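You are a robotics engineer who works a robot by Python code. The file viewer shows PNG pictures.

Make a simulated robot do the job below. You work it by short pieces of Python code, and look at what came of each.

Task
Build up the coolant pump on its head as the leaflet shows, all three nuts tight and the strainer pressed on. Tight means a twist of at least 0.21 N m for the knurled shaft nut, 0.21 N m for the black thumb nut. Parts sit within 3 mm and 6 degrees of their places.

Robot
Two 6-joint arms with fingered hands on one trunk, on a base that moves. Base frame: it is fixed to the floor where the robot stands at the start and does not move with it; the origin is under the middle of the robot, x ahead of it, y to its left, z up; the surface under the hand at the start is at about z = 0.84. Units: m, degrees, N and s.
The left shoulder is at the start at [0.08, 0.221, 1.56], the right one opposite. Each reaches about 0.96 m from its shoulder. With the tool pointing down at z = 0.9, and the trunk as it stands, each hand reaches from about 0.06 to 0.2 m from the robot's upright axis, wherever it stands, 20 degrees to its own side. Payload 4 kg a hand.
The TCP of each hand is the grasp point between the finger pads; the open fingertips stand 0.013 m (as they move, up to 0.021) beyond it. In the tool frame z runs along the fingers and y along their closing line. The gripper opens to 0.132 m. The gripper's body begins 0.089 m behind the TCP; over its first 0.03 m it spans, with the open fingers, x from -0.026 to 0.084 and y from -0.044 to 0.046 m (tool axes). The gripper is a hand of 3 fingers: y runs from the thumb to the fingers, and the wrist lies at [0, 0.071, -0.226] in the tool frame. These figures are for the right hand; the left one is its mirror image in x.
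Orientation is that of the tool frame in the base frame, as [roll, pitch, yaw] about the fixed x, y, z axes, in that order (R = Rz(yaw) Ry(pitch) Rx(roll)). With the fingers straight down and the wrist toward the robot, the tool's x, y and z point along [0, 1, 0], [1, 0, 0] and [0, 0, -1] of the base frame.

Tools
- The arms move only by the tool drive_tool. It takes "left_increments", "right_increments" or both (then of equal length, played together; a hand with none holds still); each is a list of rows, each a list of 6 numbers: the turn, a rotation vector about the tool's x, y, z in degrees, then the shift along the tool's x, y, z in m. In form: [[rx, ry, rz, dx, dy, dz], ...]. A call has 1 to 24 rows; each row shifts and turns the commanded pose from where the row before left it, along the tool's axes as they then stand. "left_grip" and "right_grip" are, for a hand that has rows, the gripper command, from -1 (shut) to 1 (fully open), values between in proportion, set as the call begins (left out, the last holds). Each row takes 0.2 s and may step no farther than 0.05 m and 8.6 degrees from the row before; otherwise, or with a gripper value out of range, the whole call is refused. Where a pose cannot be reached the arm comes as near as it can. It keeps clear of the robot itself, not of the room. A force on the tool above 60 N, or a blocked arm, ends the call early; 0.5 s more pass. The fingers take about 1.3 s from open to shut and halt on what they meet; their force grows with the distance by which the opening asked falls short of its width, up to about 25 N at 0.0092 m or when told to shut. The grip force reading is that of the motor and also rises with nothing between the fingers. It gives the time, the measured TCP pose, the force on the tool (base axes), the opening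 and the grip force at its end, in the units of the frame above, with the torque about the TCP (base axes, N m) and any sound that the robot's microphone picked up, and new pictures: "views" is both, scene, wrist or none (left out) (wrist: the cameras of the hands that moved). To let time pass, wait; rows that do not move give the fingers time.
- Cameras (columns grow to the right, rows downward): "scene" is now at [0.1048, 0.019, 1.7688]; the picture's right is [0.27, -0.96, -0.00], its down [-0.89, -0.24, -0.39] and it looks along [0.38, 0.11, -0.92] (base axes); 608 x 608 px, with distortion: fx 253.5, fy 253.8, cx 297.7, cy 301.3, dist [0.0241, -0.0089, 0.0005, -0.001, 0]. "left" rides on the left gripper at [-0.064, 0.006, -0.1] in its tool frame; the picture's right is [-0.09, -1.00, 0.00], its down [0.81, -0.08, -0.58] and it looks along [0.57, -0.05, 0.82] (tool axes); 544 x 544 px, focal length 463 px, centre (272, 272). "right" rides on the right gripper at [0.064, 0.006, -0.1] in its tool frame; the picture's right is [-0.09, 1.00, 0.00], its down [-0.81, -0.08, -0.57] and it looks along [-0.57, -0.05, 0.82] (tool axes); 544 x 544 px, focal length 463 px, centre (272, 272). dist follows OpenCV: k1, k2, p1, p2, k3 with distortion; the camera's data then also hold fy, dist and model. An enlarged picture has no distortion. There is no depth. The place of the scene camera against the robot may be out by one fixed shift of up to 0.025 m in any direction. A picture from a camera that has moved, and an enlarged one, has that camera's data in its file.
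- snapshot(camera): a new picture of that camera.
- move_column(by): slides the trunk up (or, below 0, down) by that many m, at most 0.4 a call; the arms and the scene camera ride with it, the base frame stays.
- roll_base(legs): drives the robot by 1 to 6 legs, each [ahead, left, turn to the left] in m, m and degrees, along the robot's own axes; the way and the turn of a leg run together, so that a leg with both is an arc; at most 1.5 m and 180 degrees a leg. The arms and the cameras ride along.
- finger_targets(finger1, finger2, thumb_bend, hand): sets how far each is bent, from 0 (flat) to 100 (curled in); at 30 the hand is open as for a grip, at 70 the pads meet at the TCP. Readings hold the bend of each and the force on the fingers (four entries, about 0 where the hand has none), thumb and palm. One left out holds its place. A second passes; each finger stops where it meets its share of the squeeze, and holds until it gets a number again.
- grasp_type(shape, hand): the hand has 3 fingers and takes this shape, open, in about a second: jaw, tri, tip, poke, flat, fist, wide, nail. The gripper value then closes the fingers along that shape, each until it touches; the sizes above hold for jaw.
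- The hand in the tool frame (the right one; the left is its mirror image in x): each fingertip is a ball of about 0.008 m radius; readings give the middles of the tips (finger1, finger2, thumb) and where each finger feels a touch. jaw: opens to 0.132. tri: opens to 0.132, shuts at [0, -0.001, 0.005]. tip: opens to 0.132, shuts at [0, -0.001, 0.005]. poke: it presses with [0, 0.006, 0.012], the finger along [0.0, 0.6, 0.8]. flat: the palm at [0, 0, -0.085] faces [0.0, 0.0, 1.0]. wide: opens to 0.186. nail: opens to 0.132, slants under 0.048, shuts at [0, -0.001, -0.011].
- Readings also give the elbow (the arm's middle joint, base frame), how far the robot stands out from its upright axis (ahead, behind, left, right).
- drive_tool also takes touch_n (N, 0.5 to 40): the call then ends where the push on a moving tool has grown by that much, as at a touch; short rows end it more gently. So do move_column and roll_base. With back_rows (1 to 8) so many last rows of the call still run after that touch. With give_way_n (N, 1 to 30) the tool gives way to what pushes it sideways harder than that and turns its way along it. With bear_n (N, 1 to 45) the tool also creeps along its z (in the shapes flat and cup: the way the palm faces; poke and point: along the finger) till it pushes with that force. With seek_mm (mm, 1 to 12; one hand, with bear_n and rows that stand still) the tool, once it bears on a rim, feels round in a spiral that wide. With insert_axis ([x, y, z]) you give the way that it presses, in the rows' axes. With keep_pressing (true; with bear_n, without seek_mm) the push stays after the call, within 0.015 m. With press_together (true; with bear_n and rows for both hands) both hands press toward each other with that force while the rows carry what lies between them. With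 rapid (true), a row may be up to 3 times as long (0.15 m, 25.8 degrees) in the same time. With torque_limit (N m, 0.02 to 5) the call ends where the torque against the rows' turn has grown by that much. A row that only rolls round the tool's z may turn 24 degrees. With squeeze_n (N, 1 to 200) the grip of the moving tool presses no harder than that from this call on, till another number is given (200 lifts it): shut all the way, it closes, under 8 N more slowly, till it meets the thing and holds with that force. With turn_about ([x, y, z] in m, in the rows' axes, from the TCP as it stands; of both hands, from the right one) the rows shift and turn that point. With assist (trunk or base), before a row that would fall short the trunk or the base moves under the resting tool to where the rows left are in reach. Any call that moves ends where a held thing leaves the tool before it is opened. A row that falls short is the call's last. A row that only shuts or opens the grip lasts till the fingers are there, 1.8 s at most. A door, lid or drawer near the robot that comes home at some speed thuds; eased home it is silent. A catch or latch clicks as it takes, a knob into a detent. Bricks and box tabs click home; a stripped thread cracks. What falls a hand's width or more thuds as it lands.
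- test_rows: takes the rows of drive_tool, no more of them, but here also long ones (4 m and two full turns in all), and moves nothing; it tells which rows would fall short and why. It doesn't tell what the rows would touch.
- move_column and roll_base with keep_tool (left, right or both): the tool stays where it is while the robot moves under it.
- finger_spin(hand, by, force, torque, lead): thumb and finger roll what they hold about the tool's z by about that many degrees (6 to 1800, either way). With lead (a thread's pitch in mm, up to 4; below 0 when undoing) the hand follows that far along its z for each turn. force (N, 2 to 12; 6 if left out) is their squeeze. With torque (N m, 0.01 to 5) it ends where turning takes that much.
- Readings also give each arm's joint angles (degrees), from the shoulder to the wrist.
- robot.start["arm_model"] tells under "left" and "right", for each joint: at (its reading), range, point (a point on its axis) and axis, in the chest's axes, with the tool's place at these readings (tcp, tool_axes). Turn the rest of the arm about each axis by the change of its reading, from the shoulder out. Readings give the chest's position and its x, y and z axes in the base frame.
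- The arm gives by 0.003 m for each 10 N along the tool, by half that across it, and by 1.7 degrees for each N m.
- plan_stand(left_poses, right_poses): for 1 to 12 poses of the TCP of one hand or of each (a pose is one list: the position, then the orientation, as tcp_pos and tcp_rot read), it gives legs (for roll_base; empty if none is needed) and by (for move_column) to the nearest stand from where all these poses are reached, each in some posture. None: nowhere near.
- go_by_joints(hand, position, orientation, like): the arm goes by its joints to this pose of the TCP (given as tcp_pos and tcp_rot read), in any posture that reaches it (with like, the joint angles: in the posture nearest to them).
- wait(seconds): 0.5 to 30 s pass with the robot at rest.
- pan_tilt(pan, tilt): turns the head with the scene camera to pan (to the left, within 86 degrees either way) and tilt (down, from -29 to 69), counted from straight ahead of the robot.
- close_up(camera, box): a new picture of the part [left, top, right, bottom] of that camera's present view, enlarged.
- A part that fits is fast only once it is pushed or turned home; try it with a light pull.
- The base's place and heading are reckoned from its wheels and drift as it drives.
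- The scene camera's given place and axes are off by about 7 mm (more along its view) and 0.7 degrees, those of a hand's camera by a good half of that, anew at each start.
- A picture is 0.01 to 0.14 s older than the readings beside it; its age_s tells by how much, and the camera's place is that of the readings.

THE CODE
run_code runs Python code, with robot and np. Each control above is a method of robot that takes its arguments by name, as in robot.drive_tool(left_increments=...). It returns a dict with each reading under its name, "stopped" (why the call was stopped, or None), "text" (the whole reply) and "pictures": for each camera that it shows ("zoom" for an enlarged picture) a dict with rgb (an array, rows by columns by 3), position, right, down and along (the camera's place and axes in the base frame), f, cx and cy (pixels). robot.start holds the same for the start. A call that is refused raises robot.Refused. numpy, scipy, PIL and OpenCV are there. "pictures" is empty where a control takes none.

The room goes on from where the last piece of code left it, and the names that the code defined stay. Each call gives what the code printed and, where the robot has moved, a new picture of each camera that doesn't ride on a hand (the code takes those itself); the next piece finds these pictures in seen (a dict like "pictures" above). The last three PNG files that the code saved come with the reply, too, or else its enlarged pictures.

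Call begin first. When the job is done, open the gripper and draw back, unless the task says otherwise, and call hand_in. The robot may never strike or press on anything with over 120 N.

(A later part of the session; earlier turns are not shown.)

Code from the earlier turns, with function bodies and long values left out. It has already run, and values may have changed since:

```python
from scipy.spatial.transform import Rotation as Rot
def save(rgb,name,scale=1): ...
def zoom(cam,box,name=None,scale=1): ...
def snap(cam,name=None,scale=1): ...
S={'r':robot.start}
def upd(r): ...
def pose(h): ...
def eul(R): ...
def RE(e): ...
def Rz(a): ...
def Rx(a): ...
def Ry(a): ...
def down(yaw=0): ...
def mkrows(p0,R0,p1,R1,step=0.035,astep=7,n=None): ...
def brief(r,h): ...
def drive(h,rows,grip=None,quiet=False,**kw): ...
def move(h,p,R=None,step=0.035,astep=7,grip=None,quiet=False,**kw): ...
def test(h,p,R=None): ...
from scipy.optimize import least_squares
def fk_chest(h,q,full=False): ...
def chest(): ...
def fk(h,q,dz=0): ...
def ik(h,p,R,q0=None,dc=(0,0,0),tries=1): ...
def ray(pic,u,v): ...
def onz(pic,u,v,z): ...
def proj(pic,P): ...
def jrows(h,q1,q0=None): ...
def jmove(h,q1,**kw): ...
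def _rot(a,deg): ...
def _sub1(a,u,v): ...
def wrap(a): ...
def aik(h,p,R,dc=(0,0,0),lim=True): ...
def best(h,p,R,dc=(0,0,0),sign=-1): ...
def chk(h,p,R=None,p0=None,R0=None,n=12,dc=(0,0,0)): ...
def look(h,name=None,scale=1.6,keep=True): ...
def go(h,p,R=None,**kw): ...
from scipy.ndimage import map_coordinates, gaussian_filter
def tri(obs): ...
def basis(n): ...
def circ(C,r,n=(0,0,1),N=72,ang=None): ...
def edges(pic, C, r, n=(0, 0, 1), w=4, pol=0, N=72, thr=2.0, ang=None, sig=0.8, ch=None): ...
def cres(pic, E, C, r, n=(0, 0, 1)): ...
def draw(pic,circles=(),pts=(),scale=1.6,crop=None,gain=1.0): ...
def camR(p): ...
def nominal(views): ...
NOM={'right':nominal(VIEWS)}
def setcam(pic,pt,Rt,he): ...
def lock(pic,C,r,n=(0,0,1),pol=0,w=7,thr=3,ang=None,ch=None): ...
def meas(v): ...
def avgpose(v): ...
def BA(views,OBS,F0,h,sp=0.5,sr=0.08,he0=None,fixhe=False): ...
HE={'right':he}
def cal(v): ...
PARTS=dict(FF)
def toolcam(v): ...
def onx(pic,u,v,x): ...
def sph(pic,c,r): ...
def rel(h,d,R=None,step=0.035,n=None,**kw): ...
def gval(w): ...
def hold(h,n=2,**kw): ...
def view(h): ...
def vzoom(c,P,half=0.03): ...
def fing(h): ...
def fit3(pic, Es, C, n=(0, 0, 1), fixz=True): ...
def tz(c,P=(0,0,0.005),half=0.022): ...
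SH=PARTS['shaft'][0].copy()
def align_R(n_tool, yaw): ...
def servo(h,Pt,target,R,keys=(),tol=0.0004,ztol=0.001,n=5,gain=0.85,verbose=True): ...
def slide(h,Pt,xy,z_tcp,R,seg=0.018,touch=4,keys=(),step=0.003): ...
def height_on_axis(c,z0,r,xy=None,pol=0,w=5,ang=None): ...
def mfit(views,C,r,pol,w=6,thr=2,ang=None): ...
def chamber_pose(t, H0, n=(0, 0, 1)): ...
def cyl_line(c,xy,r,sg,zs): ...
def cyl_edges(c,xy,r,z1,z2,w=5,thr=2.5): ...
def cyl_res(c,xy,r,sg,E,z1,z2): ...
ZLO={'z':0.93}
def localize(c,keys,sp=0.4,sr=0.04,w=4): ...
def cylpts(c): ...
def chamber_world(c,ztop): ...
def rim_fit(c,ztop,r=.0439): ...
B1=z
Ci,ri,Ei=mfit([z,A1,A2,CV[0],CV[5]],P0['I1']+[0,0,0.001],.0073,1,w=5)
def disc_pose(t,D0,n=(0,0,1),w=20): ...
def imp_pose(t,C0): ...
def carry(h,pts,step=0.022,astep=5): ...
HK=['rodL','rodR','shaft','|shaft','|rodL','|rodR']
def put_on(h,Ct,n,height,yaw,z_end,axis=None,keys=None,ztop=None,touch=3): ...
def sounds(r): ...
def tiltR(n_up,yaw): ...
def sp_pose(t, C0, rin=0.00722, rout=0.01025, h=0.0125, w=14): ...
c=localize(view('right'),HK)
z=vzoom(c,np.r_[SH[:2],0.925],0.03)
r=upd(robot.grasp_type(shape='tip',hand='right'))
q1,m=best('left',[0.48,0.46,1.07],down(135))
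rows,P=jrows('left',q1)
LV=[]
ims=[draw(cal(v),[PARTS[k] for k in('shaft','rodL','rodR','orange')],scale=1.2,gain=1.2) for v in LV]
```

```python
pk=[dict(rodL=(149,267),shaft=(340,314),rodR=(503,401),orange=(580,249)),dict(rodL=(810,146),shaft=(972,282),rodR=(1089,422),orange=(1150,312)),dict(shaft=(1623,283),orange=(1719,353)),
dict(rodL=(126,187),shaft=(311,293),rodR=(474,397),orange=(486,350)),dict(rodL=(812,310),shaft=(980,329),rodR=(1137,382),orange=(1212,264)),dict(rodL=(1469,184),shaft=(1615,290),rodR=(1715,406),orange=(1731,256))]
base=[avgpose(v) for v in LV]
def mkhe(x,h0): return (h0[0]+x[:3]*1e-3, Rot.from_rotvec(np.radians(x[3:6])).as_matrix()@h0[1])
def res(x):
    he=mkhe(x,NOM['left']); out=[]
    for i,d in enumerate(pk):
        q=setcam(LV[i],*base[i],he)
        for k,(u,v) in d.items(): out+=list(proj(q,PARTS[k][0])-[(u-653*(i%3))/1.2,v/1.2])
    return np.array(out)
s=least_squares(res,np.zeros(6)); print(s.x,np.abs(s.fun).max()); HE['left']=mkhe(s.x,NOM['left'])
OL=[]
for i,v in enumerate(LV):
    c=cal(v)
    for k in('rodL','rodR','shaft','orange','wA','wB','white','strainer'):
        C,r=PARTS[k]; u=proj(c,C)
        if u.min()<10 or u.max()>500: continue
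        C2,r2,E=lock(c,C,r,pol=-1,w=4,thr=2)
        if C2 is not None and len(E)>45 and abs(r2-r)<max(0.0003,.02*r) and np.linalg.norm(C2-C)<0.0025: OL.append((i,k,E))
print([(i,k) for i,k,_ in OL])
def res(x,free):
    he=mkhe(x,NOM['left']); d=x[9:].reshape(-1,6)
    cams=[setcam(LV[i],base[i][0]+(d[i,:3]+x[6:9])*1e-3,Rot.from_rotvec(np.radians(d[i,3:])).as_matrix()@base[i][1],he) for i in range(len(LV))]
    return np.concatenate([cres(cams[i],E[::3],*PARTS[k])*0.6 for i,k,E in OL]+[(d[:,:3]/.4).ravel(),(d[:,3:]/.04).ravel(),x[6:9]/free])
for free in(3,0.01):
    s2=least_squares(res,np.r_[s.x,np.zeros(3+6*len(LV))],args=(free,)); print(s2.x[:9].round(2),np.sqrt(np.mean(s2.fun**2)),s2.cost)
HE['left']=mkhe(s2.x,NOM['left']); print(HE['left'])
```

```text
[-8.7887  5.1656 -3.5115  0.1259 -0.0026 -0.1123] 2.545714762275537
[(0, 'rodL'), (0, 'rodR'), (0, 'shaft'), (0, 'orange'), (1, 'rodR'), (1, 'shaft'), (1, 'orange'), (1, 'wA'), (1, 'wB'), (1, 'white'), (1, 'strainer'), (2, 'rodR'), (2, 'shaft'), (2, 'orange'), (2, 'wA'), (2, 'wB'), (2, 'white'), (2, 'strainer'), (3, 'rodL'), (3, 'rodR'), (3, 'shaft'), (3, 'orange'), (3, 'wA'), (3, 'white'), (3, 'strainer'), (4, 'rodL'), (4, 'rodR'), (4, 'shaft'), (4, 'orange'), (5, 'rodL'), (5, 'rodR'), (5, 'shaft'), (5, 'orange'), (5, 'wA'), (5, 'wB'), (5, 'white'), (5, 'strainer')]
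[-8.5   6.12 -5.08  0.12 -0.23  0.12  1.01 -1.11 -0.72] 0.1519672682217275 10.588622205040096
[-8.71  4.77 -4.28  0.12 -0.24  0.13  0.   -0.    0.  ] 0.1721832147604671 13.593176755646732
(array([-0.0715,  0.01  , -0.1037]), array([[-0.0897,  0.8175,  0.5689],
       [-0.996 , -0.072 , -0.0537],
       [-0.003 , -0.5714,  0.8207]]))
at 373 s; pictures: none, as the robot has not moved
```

```python
sc=robot.start['pictures']['scene']
off=np.array([0.6203,-0.1987,0.8708])-onz(sc,377.5,285,0.8708); print(off)
for nm,(u,v) in dict(Lnear=(246.8,265.3),Lfar=(245.5,218.7),Rfar=(384,257),cover=(206.3,293.5)).items(): print(nm,onz(sc,u,v,0.8708)+off)
G=onz(sc,246.8,265.3,0.8708)+off
def find_chamber(c,G,w=14):
    Ch,rh,E=lock(c,np.r_[G[:2],0.8445],.01282,pol=1,w=w)
    Cr,rr,E2=lock(c,np.r_[Ch[:2],0.8708],.0439,pol=-1,w=4)
    print('hole',Ch,round(rh*1e3,2),'rim',Cr,round(rr*1e3,2)); return Ch,Cr,np.vstack([E,E2])
r=upd(robot.grasp_type(shape='tip',hand='left'))
go('left',[0.48,0.30,1.07],down(130),grip=gval(0.112),quiet=True)
go('left',np.r_[G[:2],0.95],down(130))
c=view('left'); save(draw(c,[(G,.0439),(G-[0,0,.0263],.0128)],gain=1.2),'v1.png')
```

```text
[-0.0051 -0.0351  0.    ]
Lnear [0.5678 0.3302 0.8708]
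Lfar [0.7924 0.4174 0.8708]
Rfar [ 0.7567 -0.2054  0.8708]
cover [0.4062 0.4382 0.8708]
left t 378.5 pos [0.5677, 0.3296, 0.9509] rot [179.8, -0.2, -139.7] F [0.2, -0.4, 0.2] T [0.02, -0.02, -0.02] w 0.1123 gf 0.0 stop None {}
at 379 s; pictures: scene, v1.png
```

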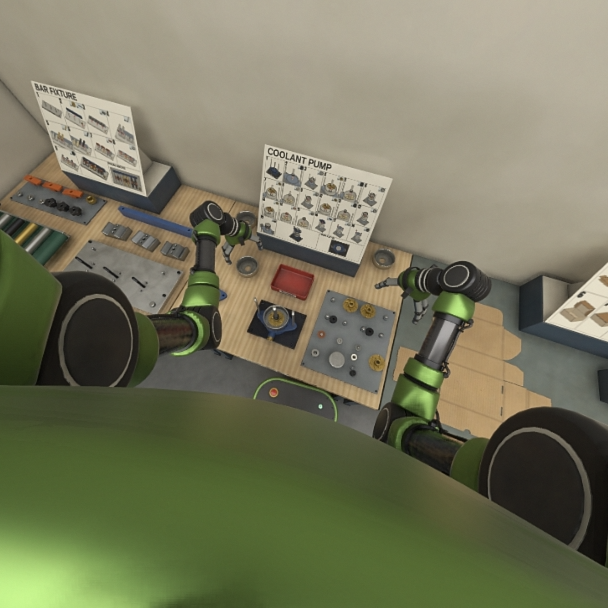

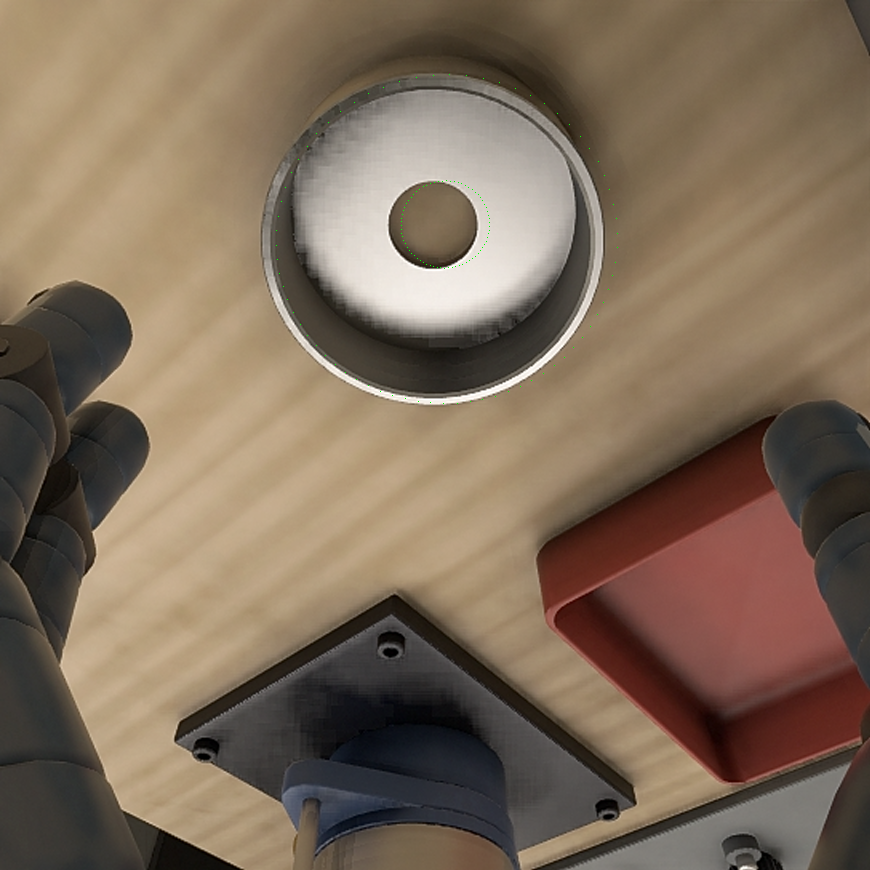

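```python
s_=110/1033
def scz(u,v): return (185+u*s_,200+v*s_)
B=onz(sc,*scz(698,440),0.84); o,d=ray(sc,*scz(672,302)); k=((B-o)[:2]@d[:2])/(d[:2]@d[:2]); print('stand front-left foot',B+off,'top',o+k*d+off)
Ch,Cr,E=find_chamber(c,G)
def grab_chamber(h,Cr,yaw,w=0.110):
    Rp=down(yaw)
    c=servo(h,[0,0.0005,0],np.r_[Cr[:2],0.897],Rp,(),tol=0.0012,ztol=0.002,n=2)
    Ch,Cr,E=find_chamber(c,Cr,w=6)
    e=Cr-(c['P']+c['R']@np.array([0,0.0005,0])); e[2]=0.8685-c['P'][2]
    r=rel(h,e,step=0.004,touch_n=4)
    if r['stopped']: raise RuntimeError('touch')
    r=hold(h,2,grip=-1,squeeze_n=15,quiet=True); r=hold(h,2); fing(h)
    c=view(h); t=toolcam(c); Ht=c['R'].T@(Ch-c['P']); H,n,res,E=chamber_pose(t,Ht); print(Ht,H,n,res)
    r=rel(h,[0,0,0.012],step=0.003,quiet=True); r=rel(h,[0,0,0.03],step=0.01)
    c=view(h); t=toolcam(c); H2,n,res,E=chamber_pose(t,H); print(H2,n,res)
    save(draw(t,[],E,gain=1.2),'v1.png'); return H2,n
H,n=grab_chamber('left',Cr,130)
```

```text
stand front-left foot [0.6864 0.3212 0.84  ] top [0.6878 0.3187 0.9388]
hole [0.5651 0.3326 0.8445] 12.86 rim [0.5651 0.3325 0.8708] 43.92
 err mm [ -2.85   1.61 -54.07] ang 0.4 [] [0. 0. 0.]
 err mm [-1.4  -1.96  0.33] ang 0.14 [] [0. 0. 0.]
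 err mm [ 0.47 -0.73 -0.12] ang 0.12 [] [0. 0. 0.]
hole [0.5654 0.3332 0.8445] 12.85 rim [0.5654 0.3332 0.8708] 43.79
left t 386.2 pos [0.5659, 0.3311, 0.8688] rot [180.0, 0.1, -140.1] F [0.3, 0.0, 0.7] T [-0.01, -0.03, -0.02] w 0.1123 gf 0.0 stop None {}
left t 389.1 pos [0.5661, 0.3311, 0.8683] rot [180.0, 0.1, -140.1] F [0.6, 0.0, 0.8] T [0.06, 0.0, -0.02] w 0.0807 gf 15.0 stop None {}
{'left_bend': [45.0, 44.0, 47.0], 'left_finger forces': [7.1, 7.7, 0.0, 0.0, 15.0, 0.0], 'left_fingertips': [[-0.0123, 0.0496, 0.005], [0.0124, 0.0506, 0.0049], [0.0003, -0.0483, 0.0039]], 'left_touch': [[-0.0099, 0.045, 0.0058], [0.0109, 0.0448, 0.0048], [0.0004, -0.0419, 0.0048]]}
[-0.0001  0.0014  0.0245] [0.0012 0.0009 0.0239] [ 0.0137 -0.0055  0.9999] 0.1872529853341068
left t 392.5 pos [0.5657, 0.3303, 0.9119] rot [-179.9, 0.1, -140.1] F [-0.1, 0.5, -3.8] T [0.05, -0.01, -0.01] w 0.0807 gf 14.8 stop None {}
[0.0013 0.0008 0.0241] [ 0.0147 -0.0116  0.9998] 0.21361606089945215
at 393 s; pictures: scene, v1.png
```

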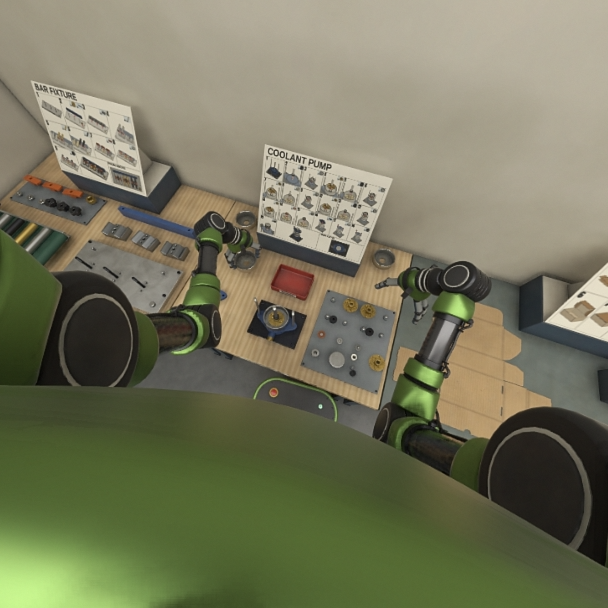

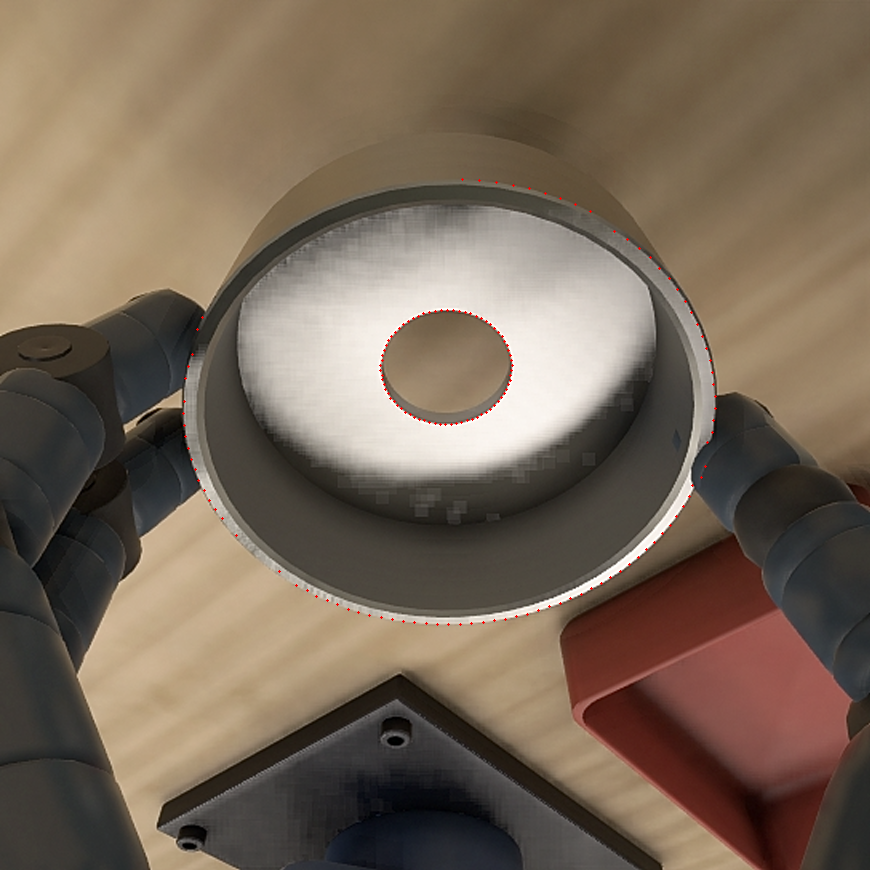

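```python
def set_chamber(h,H,yaw,ztop):
    Rg=down(yaw); zh=ztop-0.0263
    c=view(h); H2,n,res,E=chamber_pose(toolcam(c),H); print('in hand',H2,n)
    assert np.linalg.norm(H2-H)<0.0015
    c=servo(h,H2,SH+[0,0,0.012],Rg,HK,tol=0.001,ztol=0.002,n=2)
    if zh+0.010<SH[2]-0.005: c=slide(h,H2,SH,zh+H2[2]+0.016,Rg,seg=0.028,touch=4,step=0.004,keys=HK)
    c=servo(h,H2,np.r_[SH[:2],zh+0.008],Rg,HK,tol=0.0005,n=4)
    r=rel(h,[0,0,-0.013],step=0.0008,touch_n=5); fing(h)
    c=localize(view(h),HK); print('hole at',c['P']+c['R']@H2,'expected z',zh,S['r'][h+'_contact_force'])
    save(draw(c,[(np.r_[SH[:2],ztop],.0439),(np.r_[SH[:2],zh],.01282)],gain=1.3),'v1.png')
    return c
p=pose('left')[0]
carry('left',[([0.52,0.31,1.0],None),([0.46,0.26,1.085],down(133)),(np.r_[SH[:2],1.085],down(135))],step=0.025)
c=set_chamber('left',H,135,0.9517)
```

```text
left t 397.9 pos [0.3694, 0.1431, 1.0873] rot [-179.7, -0.1, -135.0] F [0.9, 0.3, -3.4] T [0.01, -0.03, 0.03] w 0.0806 gf 14.5 stop None {}
in hand [0.0012 0.0009 0.0241] [0.0111 0.0012 0.9999]
 err mm [  0.31  -0.65 -29.68] ang 0.43 ['rodL', '|shaft'] [-0.74  0.22 -0.41]
 err mm [-0.29  0.54 -1.2 ] ang 0.15 ['rodL', 'shaft', '|rodL'] [-0.03 -0.44 -0.01]
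  z 1.058 exy [-0.31  0.53] F [-0.7  0.9 -3.5]
  z 1.0297 exy [-0.18  0.54] F [ 0.  -0.7 -3.9]
  z 1.002 exy [0.22 0.36] F [-0.9  0.3 -4.6]
  z 0.9727 exy [-0.04  0.34] F [ 0.6  0.  -3.5]
 err mm [ 0.15  0.13 -8.34] ang 0.2 ['shaft', '|shaft', '|rodL', '|rodR'] [-0.04  0.92 -0.  ]
 err mm [ 0.46 -0.93 -0.03] ang 0.17 ['shaft', '|shaft', '|rodL', '|rodR'] [ 0.39 -0.5  -0.21]
 err mm [-0.65 -0.83 -0.36] ang 0.21 ['shaft', '|shaft', '|rodL', '|rodR'] [-0.18  0.22 -0.11]
 err mm [0.05 0.74 0.35] ang 0.21 ['shaft', '|shaft', '|rodL', '|rodR'] [0.   0.28 0.07]
 err mm [0.   0.73 0.29] ang 0.21 ['shaft', '|shaft', '|rodL', '|rodR'] [0.05 0.3  0.07]
left t 418.7 pos [0.3678, 0.1439, 0.952] rot [179.9, 0.1, -135.1] F [0.4, 0.6, -3.9] T [0.0, 0.01, -0.01] w 0.0806 gf 14.7 stop stopped in row 11 (left hand): the force on the tool changed by as much as was asked; the commanded pose now lies on the row's line, as far along as the tool got {}
{'left_bend': [45.0, 44.0, 47.0], 'left_finger forces': [7.3, 8.0, 0.1, 0.2, 15.1, 0.0], 'left_fingertips': [[-0.0123, 0.0496, 0.005], [0.0124, 0.0506, 0.0049], [0.0003, -0.0483, 0.0039]], 'left_touch': [[-0.0099, 0.0454, 0.0045], [0.0109, 0.045, 0.0053], [-0.0009, -0.0416, 0.0051]]}
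hole at [0.3674 0.1437 0.9278] expected z 0.9254 [0.9, 0.9, -3.2]
at 419 s; pictures: scene, v1.png
```

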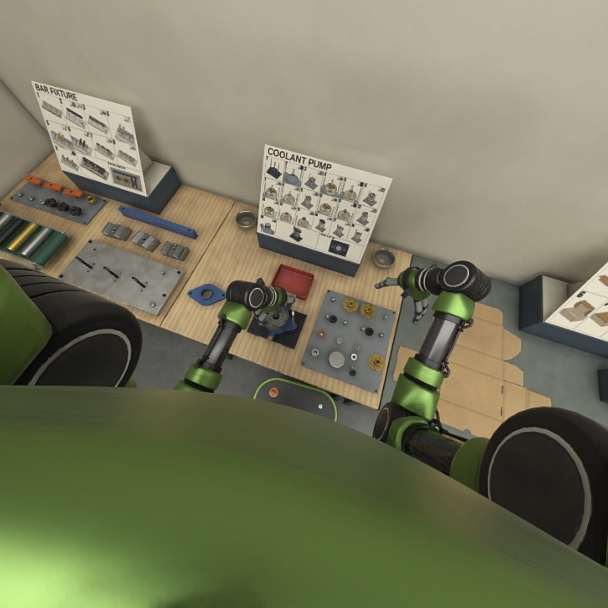

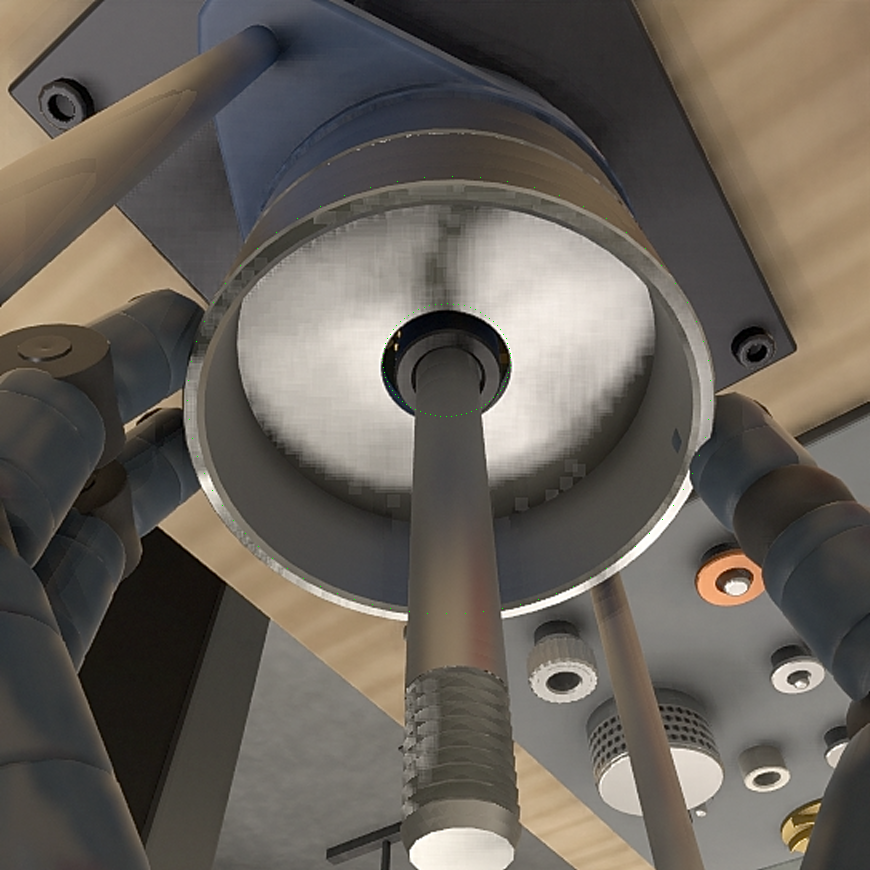

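```python
r=hold('left',8,bear_n=6); c=localize(view('left'),HK); print('hole at',c['P']+c['R']@H)
r=hold('left',2,grip=gval(0.098)); print(sounds(r))
r=rel('left',[0,0,0.03],step=0.01,touch_n=5); c=localize(view('left'),HK)
C,n,res,E=rim_fit(c,0.952); print(C,n,res,c['used']); print(height_on_axis(c,0.9254,.01282,pol=1,w=5),height_on_axis(c,0.952,.0439,pol=-1,w=4))
z=vzoom(c,np.r_[SH[:2]+0.044*np.array([.707,.707]),0.925],0.04)
save(np.hstack([draw(c,[(np.r_[SH[:2],0.9517],.0439)],E,gain=1.3),draw(z,gain=1.4)]),'v1.png')
```

```text
left t 421.1 pos [0.3677, 0.1435, 0.9515] rot [-180.0, 0.2, -135.1] F [-0.1, 1.0, 3.4] T [0.03, -0.01, 0.0] w 0.0803 gf 14.9 stop None {}
hole at [0.3673 0.1432 0.9272]
left t 424.4 pos [0.3687, 0.144, 0.9516] rot [-180.0, 0.2, -135.1] F [0.3, 0.0, 0.5] T [-0.02, 0.05, 0.0] w 0.0976 gf 0.1 stop None {}
[]
left t 426.2 pos [0.3682, 0.1431, 0.9781] rot [179.9, 0.2, -135.1] F [0.2, 0.0, -0.3] T [-0.04, -0.03, -0.03] w 0.0976 gf 0.1 stop None {}
[0.3675 0.1436 0.9539] [0.0048 0.0146 0.9999] 0.19999388263910756 ['shaft', '|shaft', '|rodL', '|rodR']
(array([0.3676, 0.1437, 0.9289]), np.float64(12.74), 60) (array([0.3676, 0.1437, 0.9545]), np.float64(43.9), 56)
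at 427 s; pictures: scene, v1.png
```

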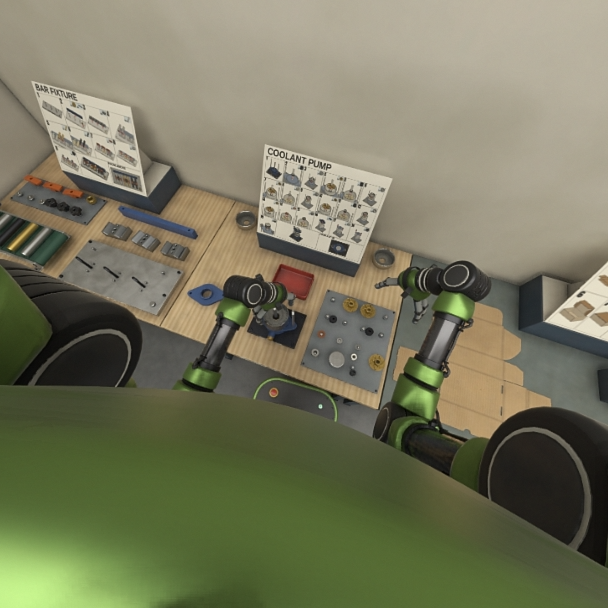

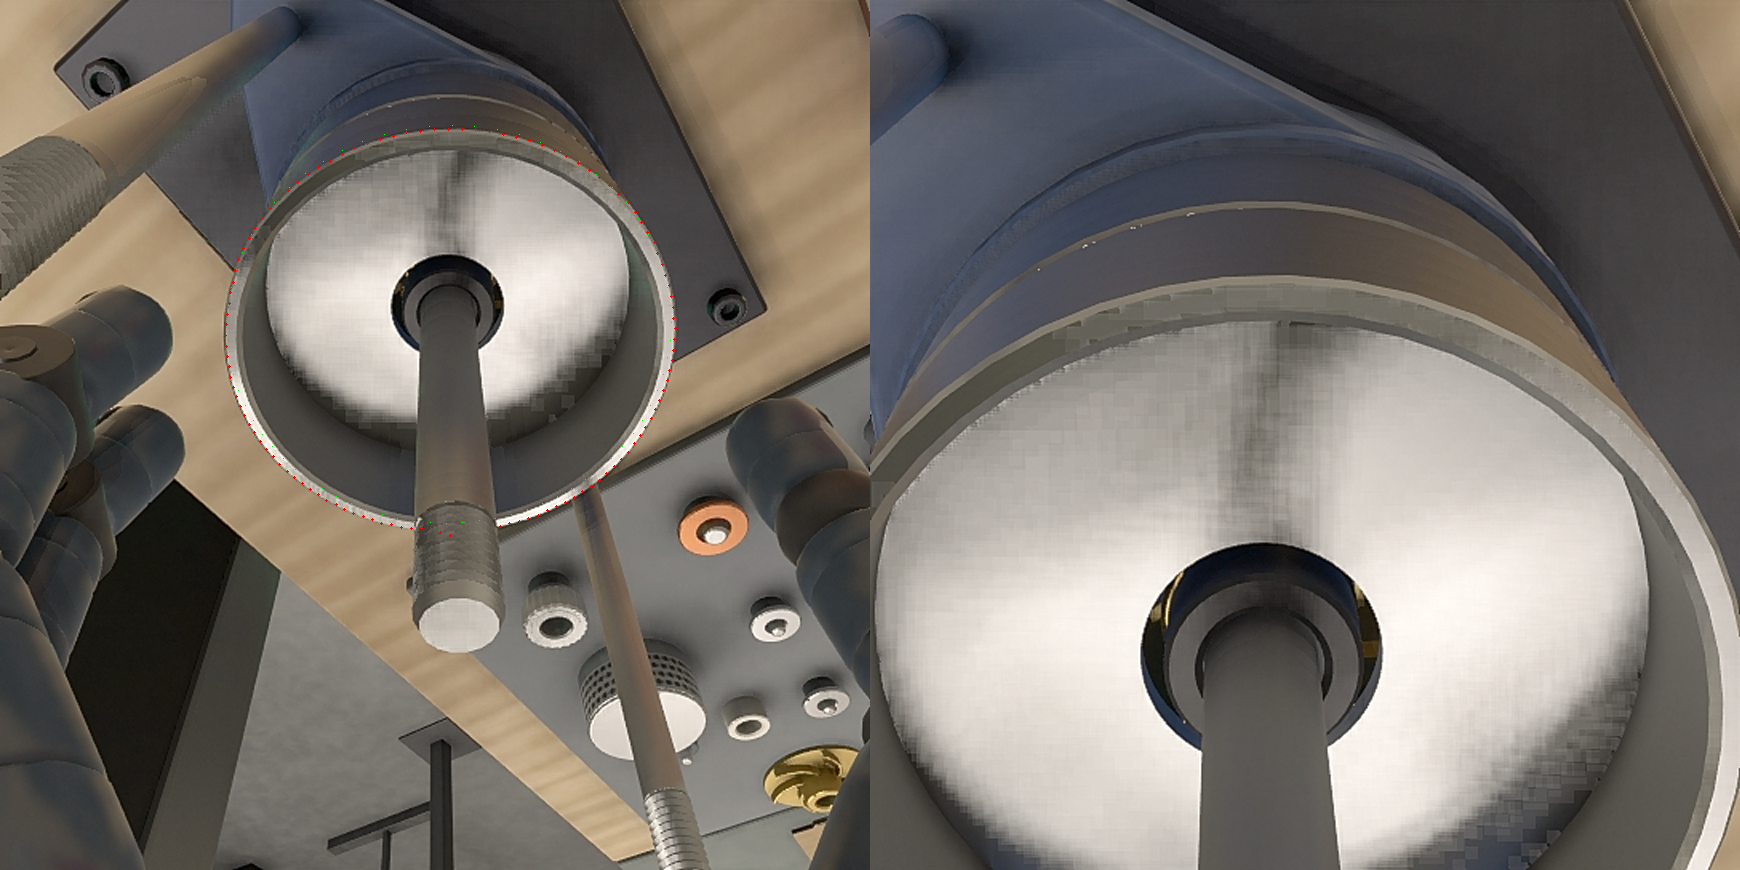

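```python
rel('left',[0,0,1.08-c['P'][2]],step=0.015,touch_n=5)
go('left',[0.47,0.44,1.09],down(140),quiet=True)
def side_view(z=0.95,yaw=-150,tilt=42,p=(0.45,-0.05),half=0.065,zc=0.94,name='v1.png'):
    Rs=down(yaw)@Ry(-tilt)
    print(chk('right',np.r_[p,z],Rs)); go('right',np.r_[p,z],Rs,quiet=True)
    c=view('right'); zz=vzoom(c,np.r_[SH[:2],zc],half); return c,zz
print((down(-150)@Ry(-42))[:,2])
c,zz=side_view(z=0.94,zc=0.935,half=0.06)
save(np.hstack([draw(c,gain=1.3),draw(zz,[(np.r_[SH[:2],h_],.0444) for h_ in(0.8957,0.9237,0.9517)],gain=1.5)]),'v1.png')
```

```text
left t 431.4 pos [0.3698, 0.1435, 1.079] rot [-180.0, 0.2, -135.1] F [0.0, -0.3, 0.9] T [0.04, -0.01, 0.0] w 0.0976 gf 0.0 stop None {}
[-0.3346  0.5795 -0.7431]
(np.float64(20.5), np.float64(3.6), array([ -1.,   2.,   0.,  81.,  55., -68., 151.]))
at 437 s; pictures: scene, v1.png
```

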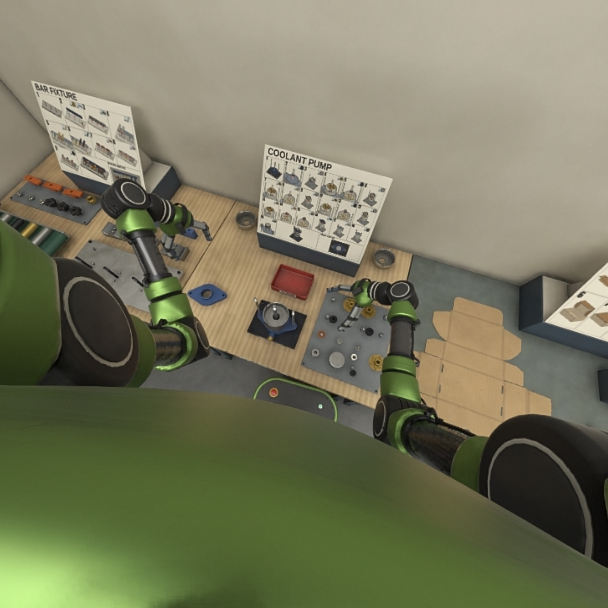

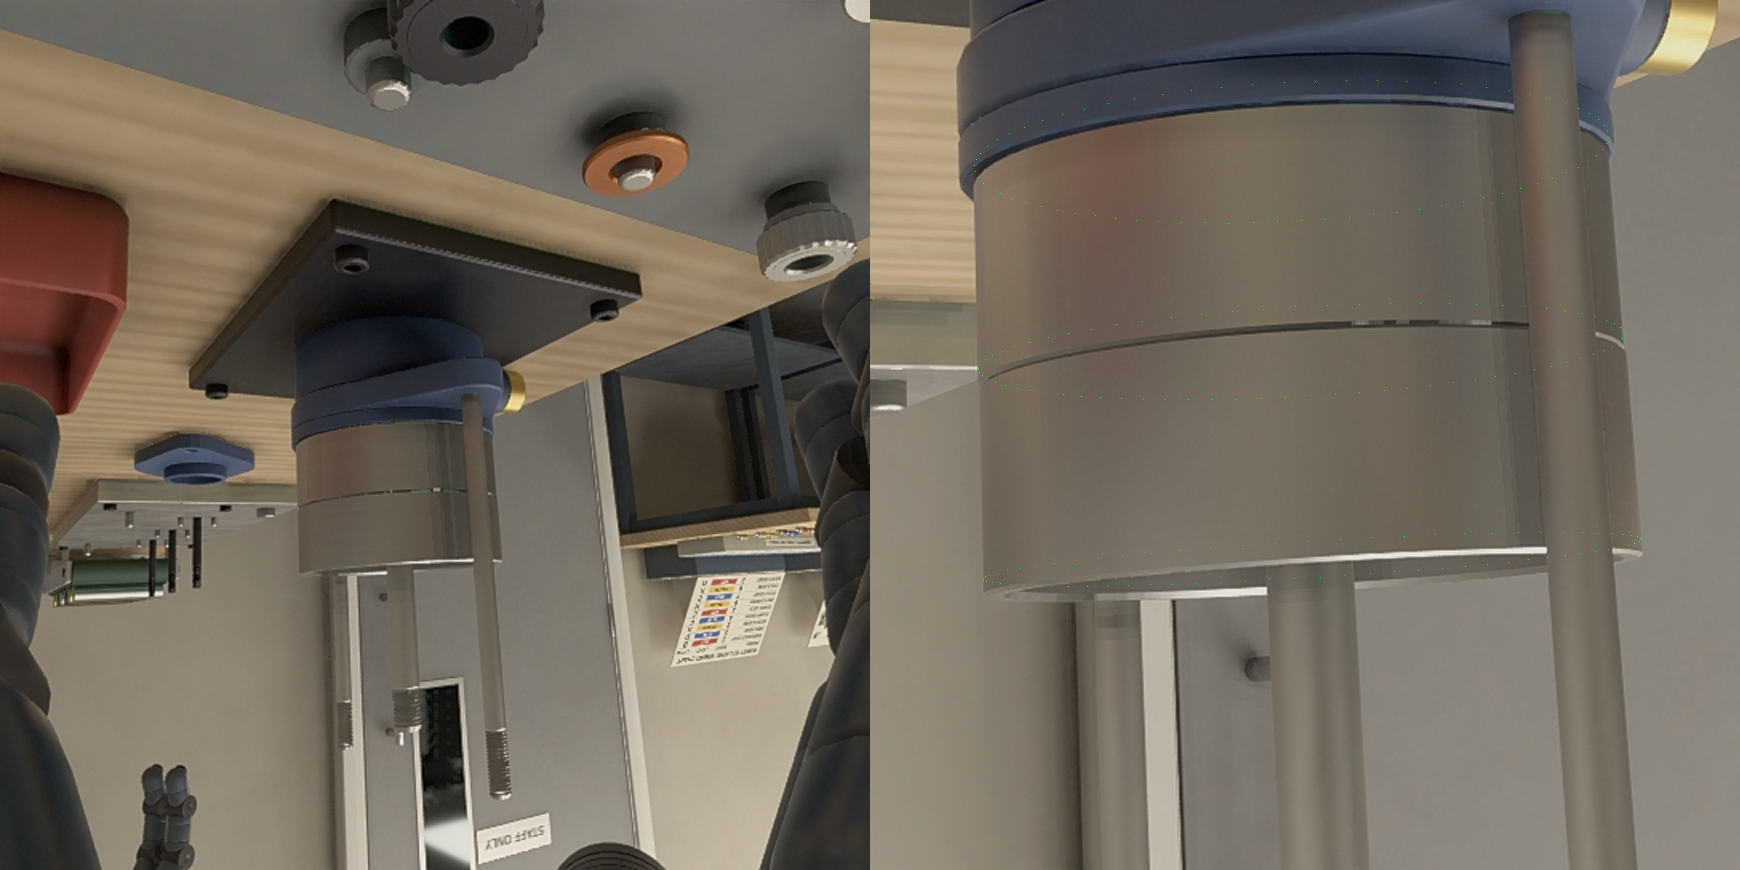

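```python
def vane_phase(z,Ci):
    g=gaussian_filter(z['rgb'].astype(float).mean(2),1.5); gy,gx=np.gradient(g); G=np.hypot(gx,gy); G=np.minimum(G,np.percentile(G,97))
    rs=np.linspace(17,27,12); f=np.interp(rs,[11.6,15.8,20.8,25.1,28.6],[-32.2,-18,-2.2,10.8,21.1])+15; sc_=[]
    for a0 in range(60):
        A=np.radians(np.concatenate([a0+60*k+f for k in range(6)])); R_=np.tile(rs,6)*1e-3
        U=proj(z,np.c_[Ci[0]+R_*np.cos(A),Ci[1]+R_*np.sin(A),np.full(len(A),Ci[2]-0.0094)])
        sc_.append(map_coordinates(G,[U[:,1]-.5,U[:,0]-.5],order=1).mean())
    sc_=np.array(sc_); sc_=sum(np.roll(sc_,k) for k in range(-3,4)); return int(np.argmax(sc_))
print(vane_phase(B1,Ci),'(expect 45)')
def grab_impeller(G,ymid=-100,keys=('orange','wA','wB'),yaws=None):
    h='right'
    c=localize(view(h),keys); z=vzoom(c,G-[0,0,.006],0.036)
    Ci,r_,E=lock(z,G,.00722,pol=1,w=14); a0=vane_phase(z,Ci); yaw=ymid+((a0+32-ymid+30)%60-30); print('hub',Ci,r_,'phase',a0,'yaw',yaw)
    Rp=down(yaw)
    hold(h,2,grip=gval(0.0255),quiet=True)
    c=servo(h,[0,0.0012,-0.011],Ci+[0,0,0.016],Rp,keys,tol=0.0008,n=3)
    r=rel(h,[0,0,-0.011],step=0.003,touch_n=2.5,quiet=True)
    r=rel(h,[0,0,-0.012],step=0.001,touch_n=2.5,quiet=True)
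    r=hold(h,4,bear_n=3); fing(h)
    r=hold(h,3,grip=-1,squeeze_n=6,bear_n=3,quiet=True); r=hold(h,2,grip=-1,squeeze_n=8); fing(h)
    c=view(h); Ct=c['R'].T@(Ci-c['P']); t=tz(c,(0,0,-0.005),0.034); Cq,n,E=imp_pose(t,Ct+[0,0.001,0]); print('hub top in tool',Ct,Cq,n)
    save(draw(t,[],E,gain=1.2),'v1.png')
    r=rel(h,[0,0,0.004],step=0.001,quiet=True); r=upd(robot.wait(seconds=1.0))
    c=view(h); t=tz(c,(0,0,-0.005),0.034); C1,n,E=imp_pose(t,Cq); print(C1,n)
    if np.linalg.norm(C1-Cq)>0.0015: save(draw(t,[],E,gain=1.2),'v1.png'); raise RuntimeError('slip')
    r=rel(h,[0,0,0.014],step=0.003); r=upd(robot.wait(seconds=1.5)); fing(h)
    c=view(h); t=tz(c,(0,0,-0.005),0.034); C1,n,E=imp_pose(t,Cq); print(C1,n)
    save(draw(t,[],E,gain=1.2),'v1.png'); return C1,n
go('right',[0.50,-0.11,0.96],down(-100),quiet=True)
r=upd(robot.grasp_type(shape='nail',hand='right'))
G=np.r_[PARTS['D2'][0][:2],0.8714]
go('right',G+[0,0,0.03],down(-100),grip=gval(0.046),quiet=True)
C1,n=grab_impeller(G)
```

```text
45 (expect 45)
hub [ 0.5116 -0.1091  0.8714] 0.007215076089033188 phase 2 yaw -86
 err mm [ -0.94   1.39 -24.17] ang 13.74 ['orange', 'wA', 'wB'] [ 0.35  0.14 -0.4 ]
 err mm [ 0.07 -0.93  0.03] ang 0.31 ['orange', 'wA', 'wB'] [ 0.05 -0.17  0.03]
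 err mm [-0.66 -0.35 -0.64] ang 0.31 ['orange', 'wA', 'wB'] [ 0.11 -0.29 -0.28]
right t 451.6 pos [0.5121, -0.1076, 0.8601] rot [-179.7, 0.0, 3.7] F [-0.6, 0.5, 3.0] T [0.03, 0.03, 0.0] w 0.0258 gf 0.1 stop None {}
{'right_bend': [68.0, 67.0, 48.0], 'right_finger forces': [0.0, 0.7, 0.0, 0.0, 2.5, 0.0], 'right_fingertips': [[0.0119, 0.0207, -0.0114], [-0.0118, 0.0212, -0.0115], [0.0003, -0.0222, -0.0119]], 'right_touch': [None, [-0.007, 0.0154, -0.0028], [-0.0003, -0.0203, -0.0003]]}
right t 453.5 pos [0.5118, -0.1077, 0.8603] rot [-179.7, 0.0, 3.7] F [1.1, 0.8, 3.7] T [0.04, 0.01, 0.03] w 0.0146 gf 7.5 stop None {}
{'right_bend': [71.0, 71.0, 51.0], 'right_finger forces': [3.7, 3.4, 0.0, 0.0, 9.5, 0.0], 'right_fingertips': [[0.0115, 0.0158, -0.0118], [-0.0119, 0.0152, -0.0113], [-0.0004, -0.0161, -0.0128]], 'right_touch': [[0.0072, 0.0101, -0.0052], [-0.007, 0.0083, -0.0047], [-0.0007, -0.0109, -0.0074]]}
hub top in tool [-0.0013  0.0018 -0.0111] [ 0.0002  0.0023 -0.0119] [0.0098 0.0275 0.9996]
[ 0.0002  0.0021 -0.0113] [0.0174 0.025  0.9995]
right t 458.4 pos [0.5117, -0.1069, 0.8763] rot [-179.8, 0.0, 3.7] F [0.3, 0.3, -0.8] T [-0.01, -0.03, -0.01] w 0.0137 gf 7.5 stop None {}
{'right_bend': [71.0, 72.0, 51.0], 'right_finger forces': [3.7, 3.4, 0.0, 0.0, 6.4, 0.0], 'right_fingertips': [[0.0115, 0.0158, -0.0118], [-0.012, 0.0142, -0.0107], [0.0008, -0.0155, -0.012]], 'right_touch': [[0.007, 0.0087, -0.0049], [-0.0067, 0.0089, -0.0049], [-0.0005, -0.01, -0.0088]]}
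[ 0.0002  0.0021 -0.0113] [0.0173 0.0232 0.9996]
at 460 s; pictures: scene, v1.png
```

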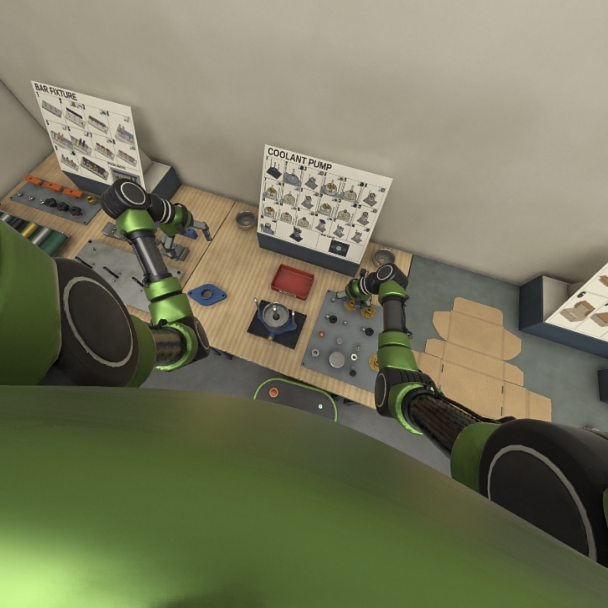

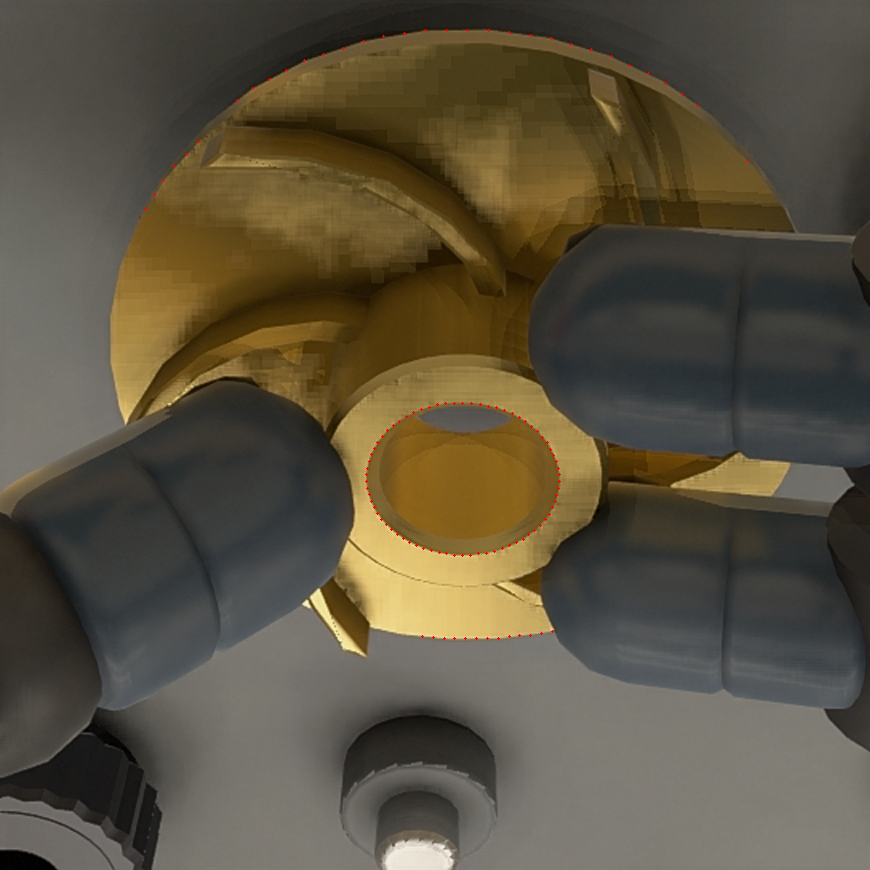

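```python
ZLO['z']=0.958
def put_on(h,Ct,n,height,yaw,z_end,axis=None,keys=None,touch=3.5):
    axis=SH if axis is None else axis; keys=HK if keys is None else keys
    n=np.array(n)/np.linalg.norm(n); Rg=align_R(n,yaw); Pb=Ct+n*height
    c=servo(h,Pb,axis+[0,0,0.003],Rg,keys,tol=0.00055,n=5)
    goal=axis[2]-min(height,0.012)-0.002
    for k in range(3):
        zb=(c['P']+c['R']@Pb)[2]
        r=rel(h,[0,0,goal-zb],step=0.001,touch_n=touch); fing(h)
        if not r['stopped']: break
        c=localize(view(h),keys); e=axis-(c['P']+c['R']@Pb); print('  stuck, offset',(e*1e3).round(2))
        if e[2]>0.0075: break
        if k==2: return c,False
        r=rel(h,np.r_[e[:2],0.0005],quiet=True)
    if z_end is None: return view(h),True
    c=slide(h,Ct+n*height/2,axis,z_end,Rg,keys=keys,seg=0.02)
    return c,abs(c['P'][2]-z_end)<0.004
def bring(Ct,n,yaw=-50,z=1.06,axis=None):
    axis=SH if axis is None else axis
    p=pose('right')[0]; Rg=align_R(n,yaw)
    carry('right',[(np.r_[p[:2],max(p[2],0.93)],None),(np.r_[0.5*(p[0]+0.42),-0.03,z+0.005],down(-85)),(np.r_[(axis-Rg@Ct)[:2],z],Rg)])
bring(C1,n)
c=view('right'); t=tz(c,(0,0,-0.005),0.034); C2,n2,E=imp_pose(t,C1); print(C2,n2)
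assert np.linalg.norm(C2-C1)<0.001
c,ok=put_on('right',C2,(n+n2)/2,0.0155,-50,0.951); print(ok,c['P'])
save(draw(c,[(np.r_[SH[:2],0.954],.0439)],gain=1.3),'v1.png')
```

```text
right t 466.5 pos [0.3646, 0.1458, 1.0615] rot [-178.8, 1.0, 39.8] F [-0.9, 0.1, -0.5] T [0.04, -0.01, 0.0] w 0.0139 gf 7.6 stop None {}
[ 0.0001  0.002  -0.0108] [0.0249 0.0034 0.9997]
 err mm [  1.1   -0.96 -33.12] ang 0.73 ['rodL', '|shaft', '|rodL', '|rodR'] [ 0.3   0.5  -0.21]
 err mm [-0.69 -0.14 -0.84] ang 0.4 ['rodL', '|rodL'] [ 0.13 -0.45 -0.24]
 err mm [ 0.15 -0.21  0.78] ang 0.38 ['rodL', '|rodL'] [-0.1   0.1   0.05]
right t 474.8 pos [0.3661, 0.1456, 1.0094] rot [-179.5, 1.4, 40.2] F [0.9, 0.2, 0.4] T [-0.02, -0.02, 0.0] w 0.013 gf 7.9 stop None {}
{'right_bend': [71.0, 72.0, 52.0], 'right_finger forces': [4.8, 3.2, 0.1, 0.0, 6.2, 0.0], 'right_fingertips': [[0.0115, 0.0158, -0.0118], [-0.012, 0.0142, -0.0107], [-0.0001, -0.0156, -0.012]], 'right_touch': [[0.0073, 0.0088, -0.0046], [-0.0063, 0.0091, -0.0053], [0.0008, -0.0105, -0.0096]]}
  z 1.0102 exy [ 0.77 -0.02] F [1.7 1.2 0.3]
  z 0.9904 exy [0.49 0.06] F [ 2.1  0.8 -1.4]
  z 0.9703 exy [-0.36  0.32] F [-2.1  2.3 -1.1]
True [0.3662 0.1452 0.9495]
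at 482 s; pictures: scene, v1.png
```

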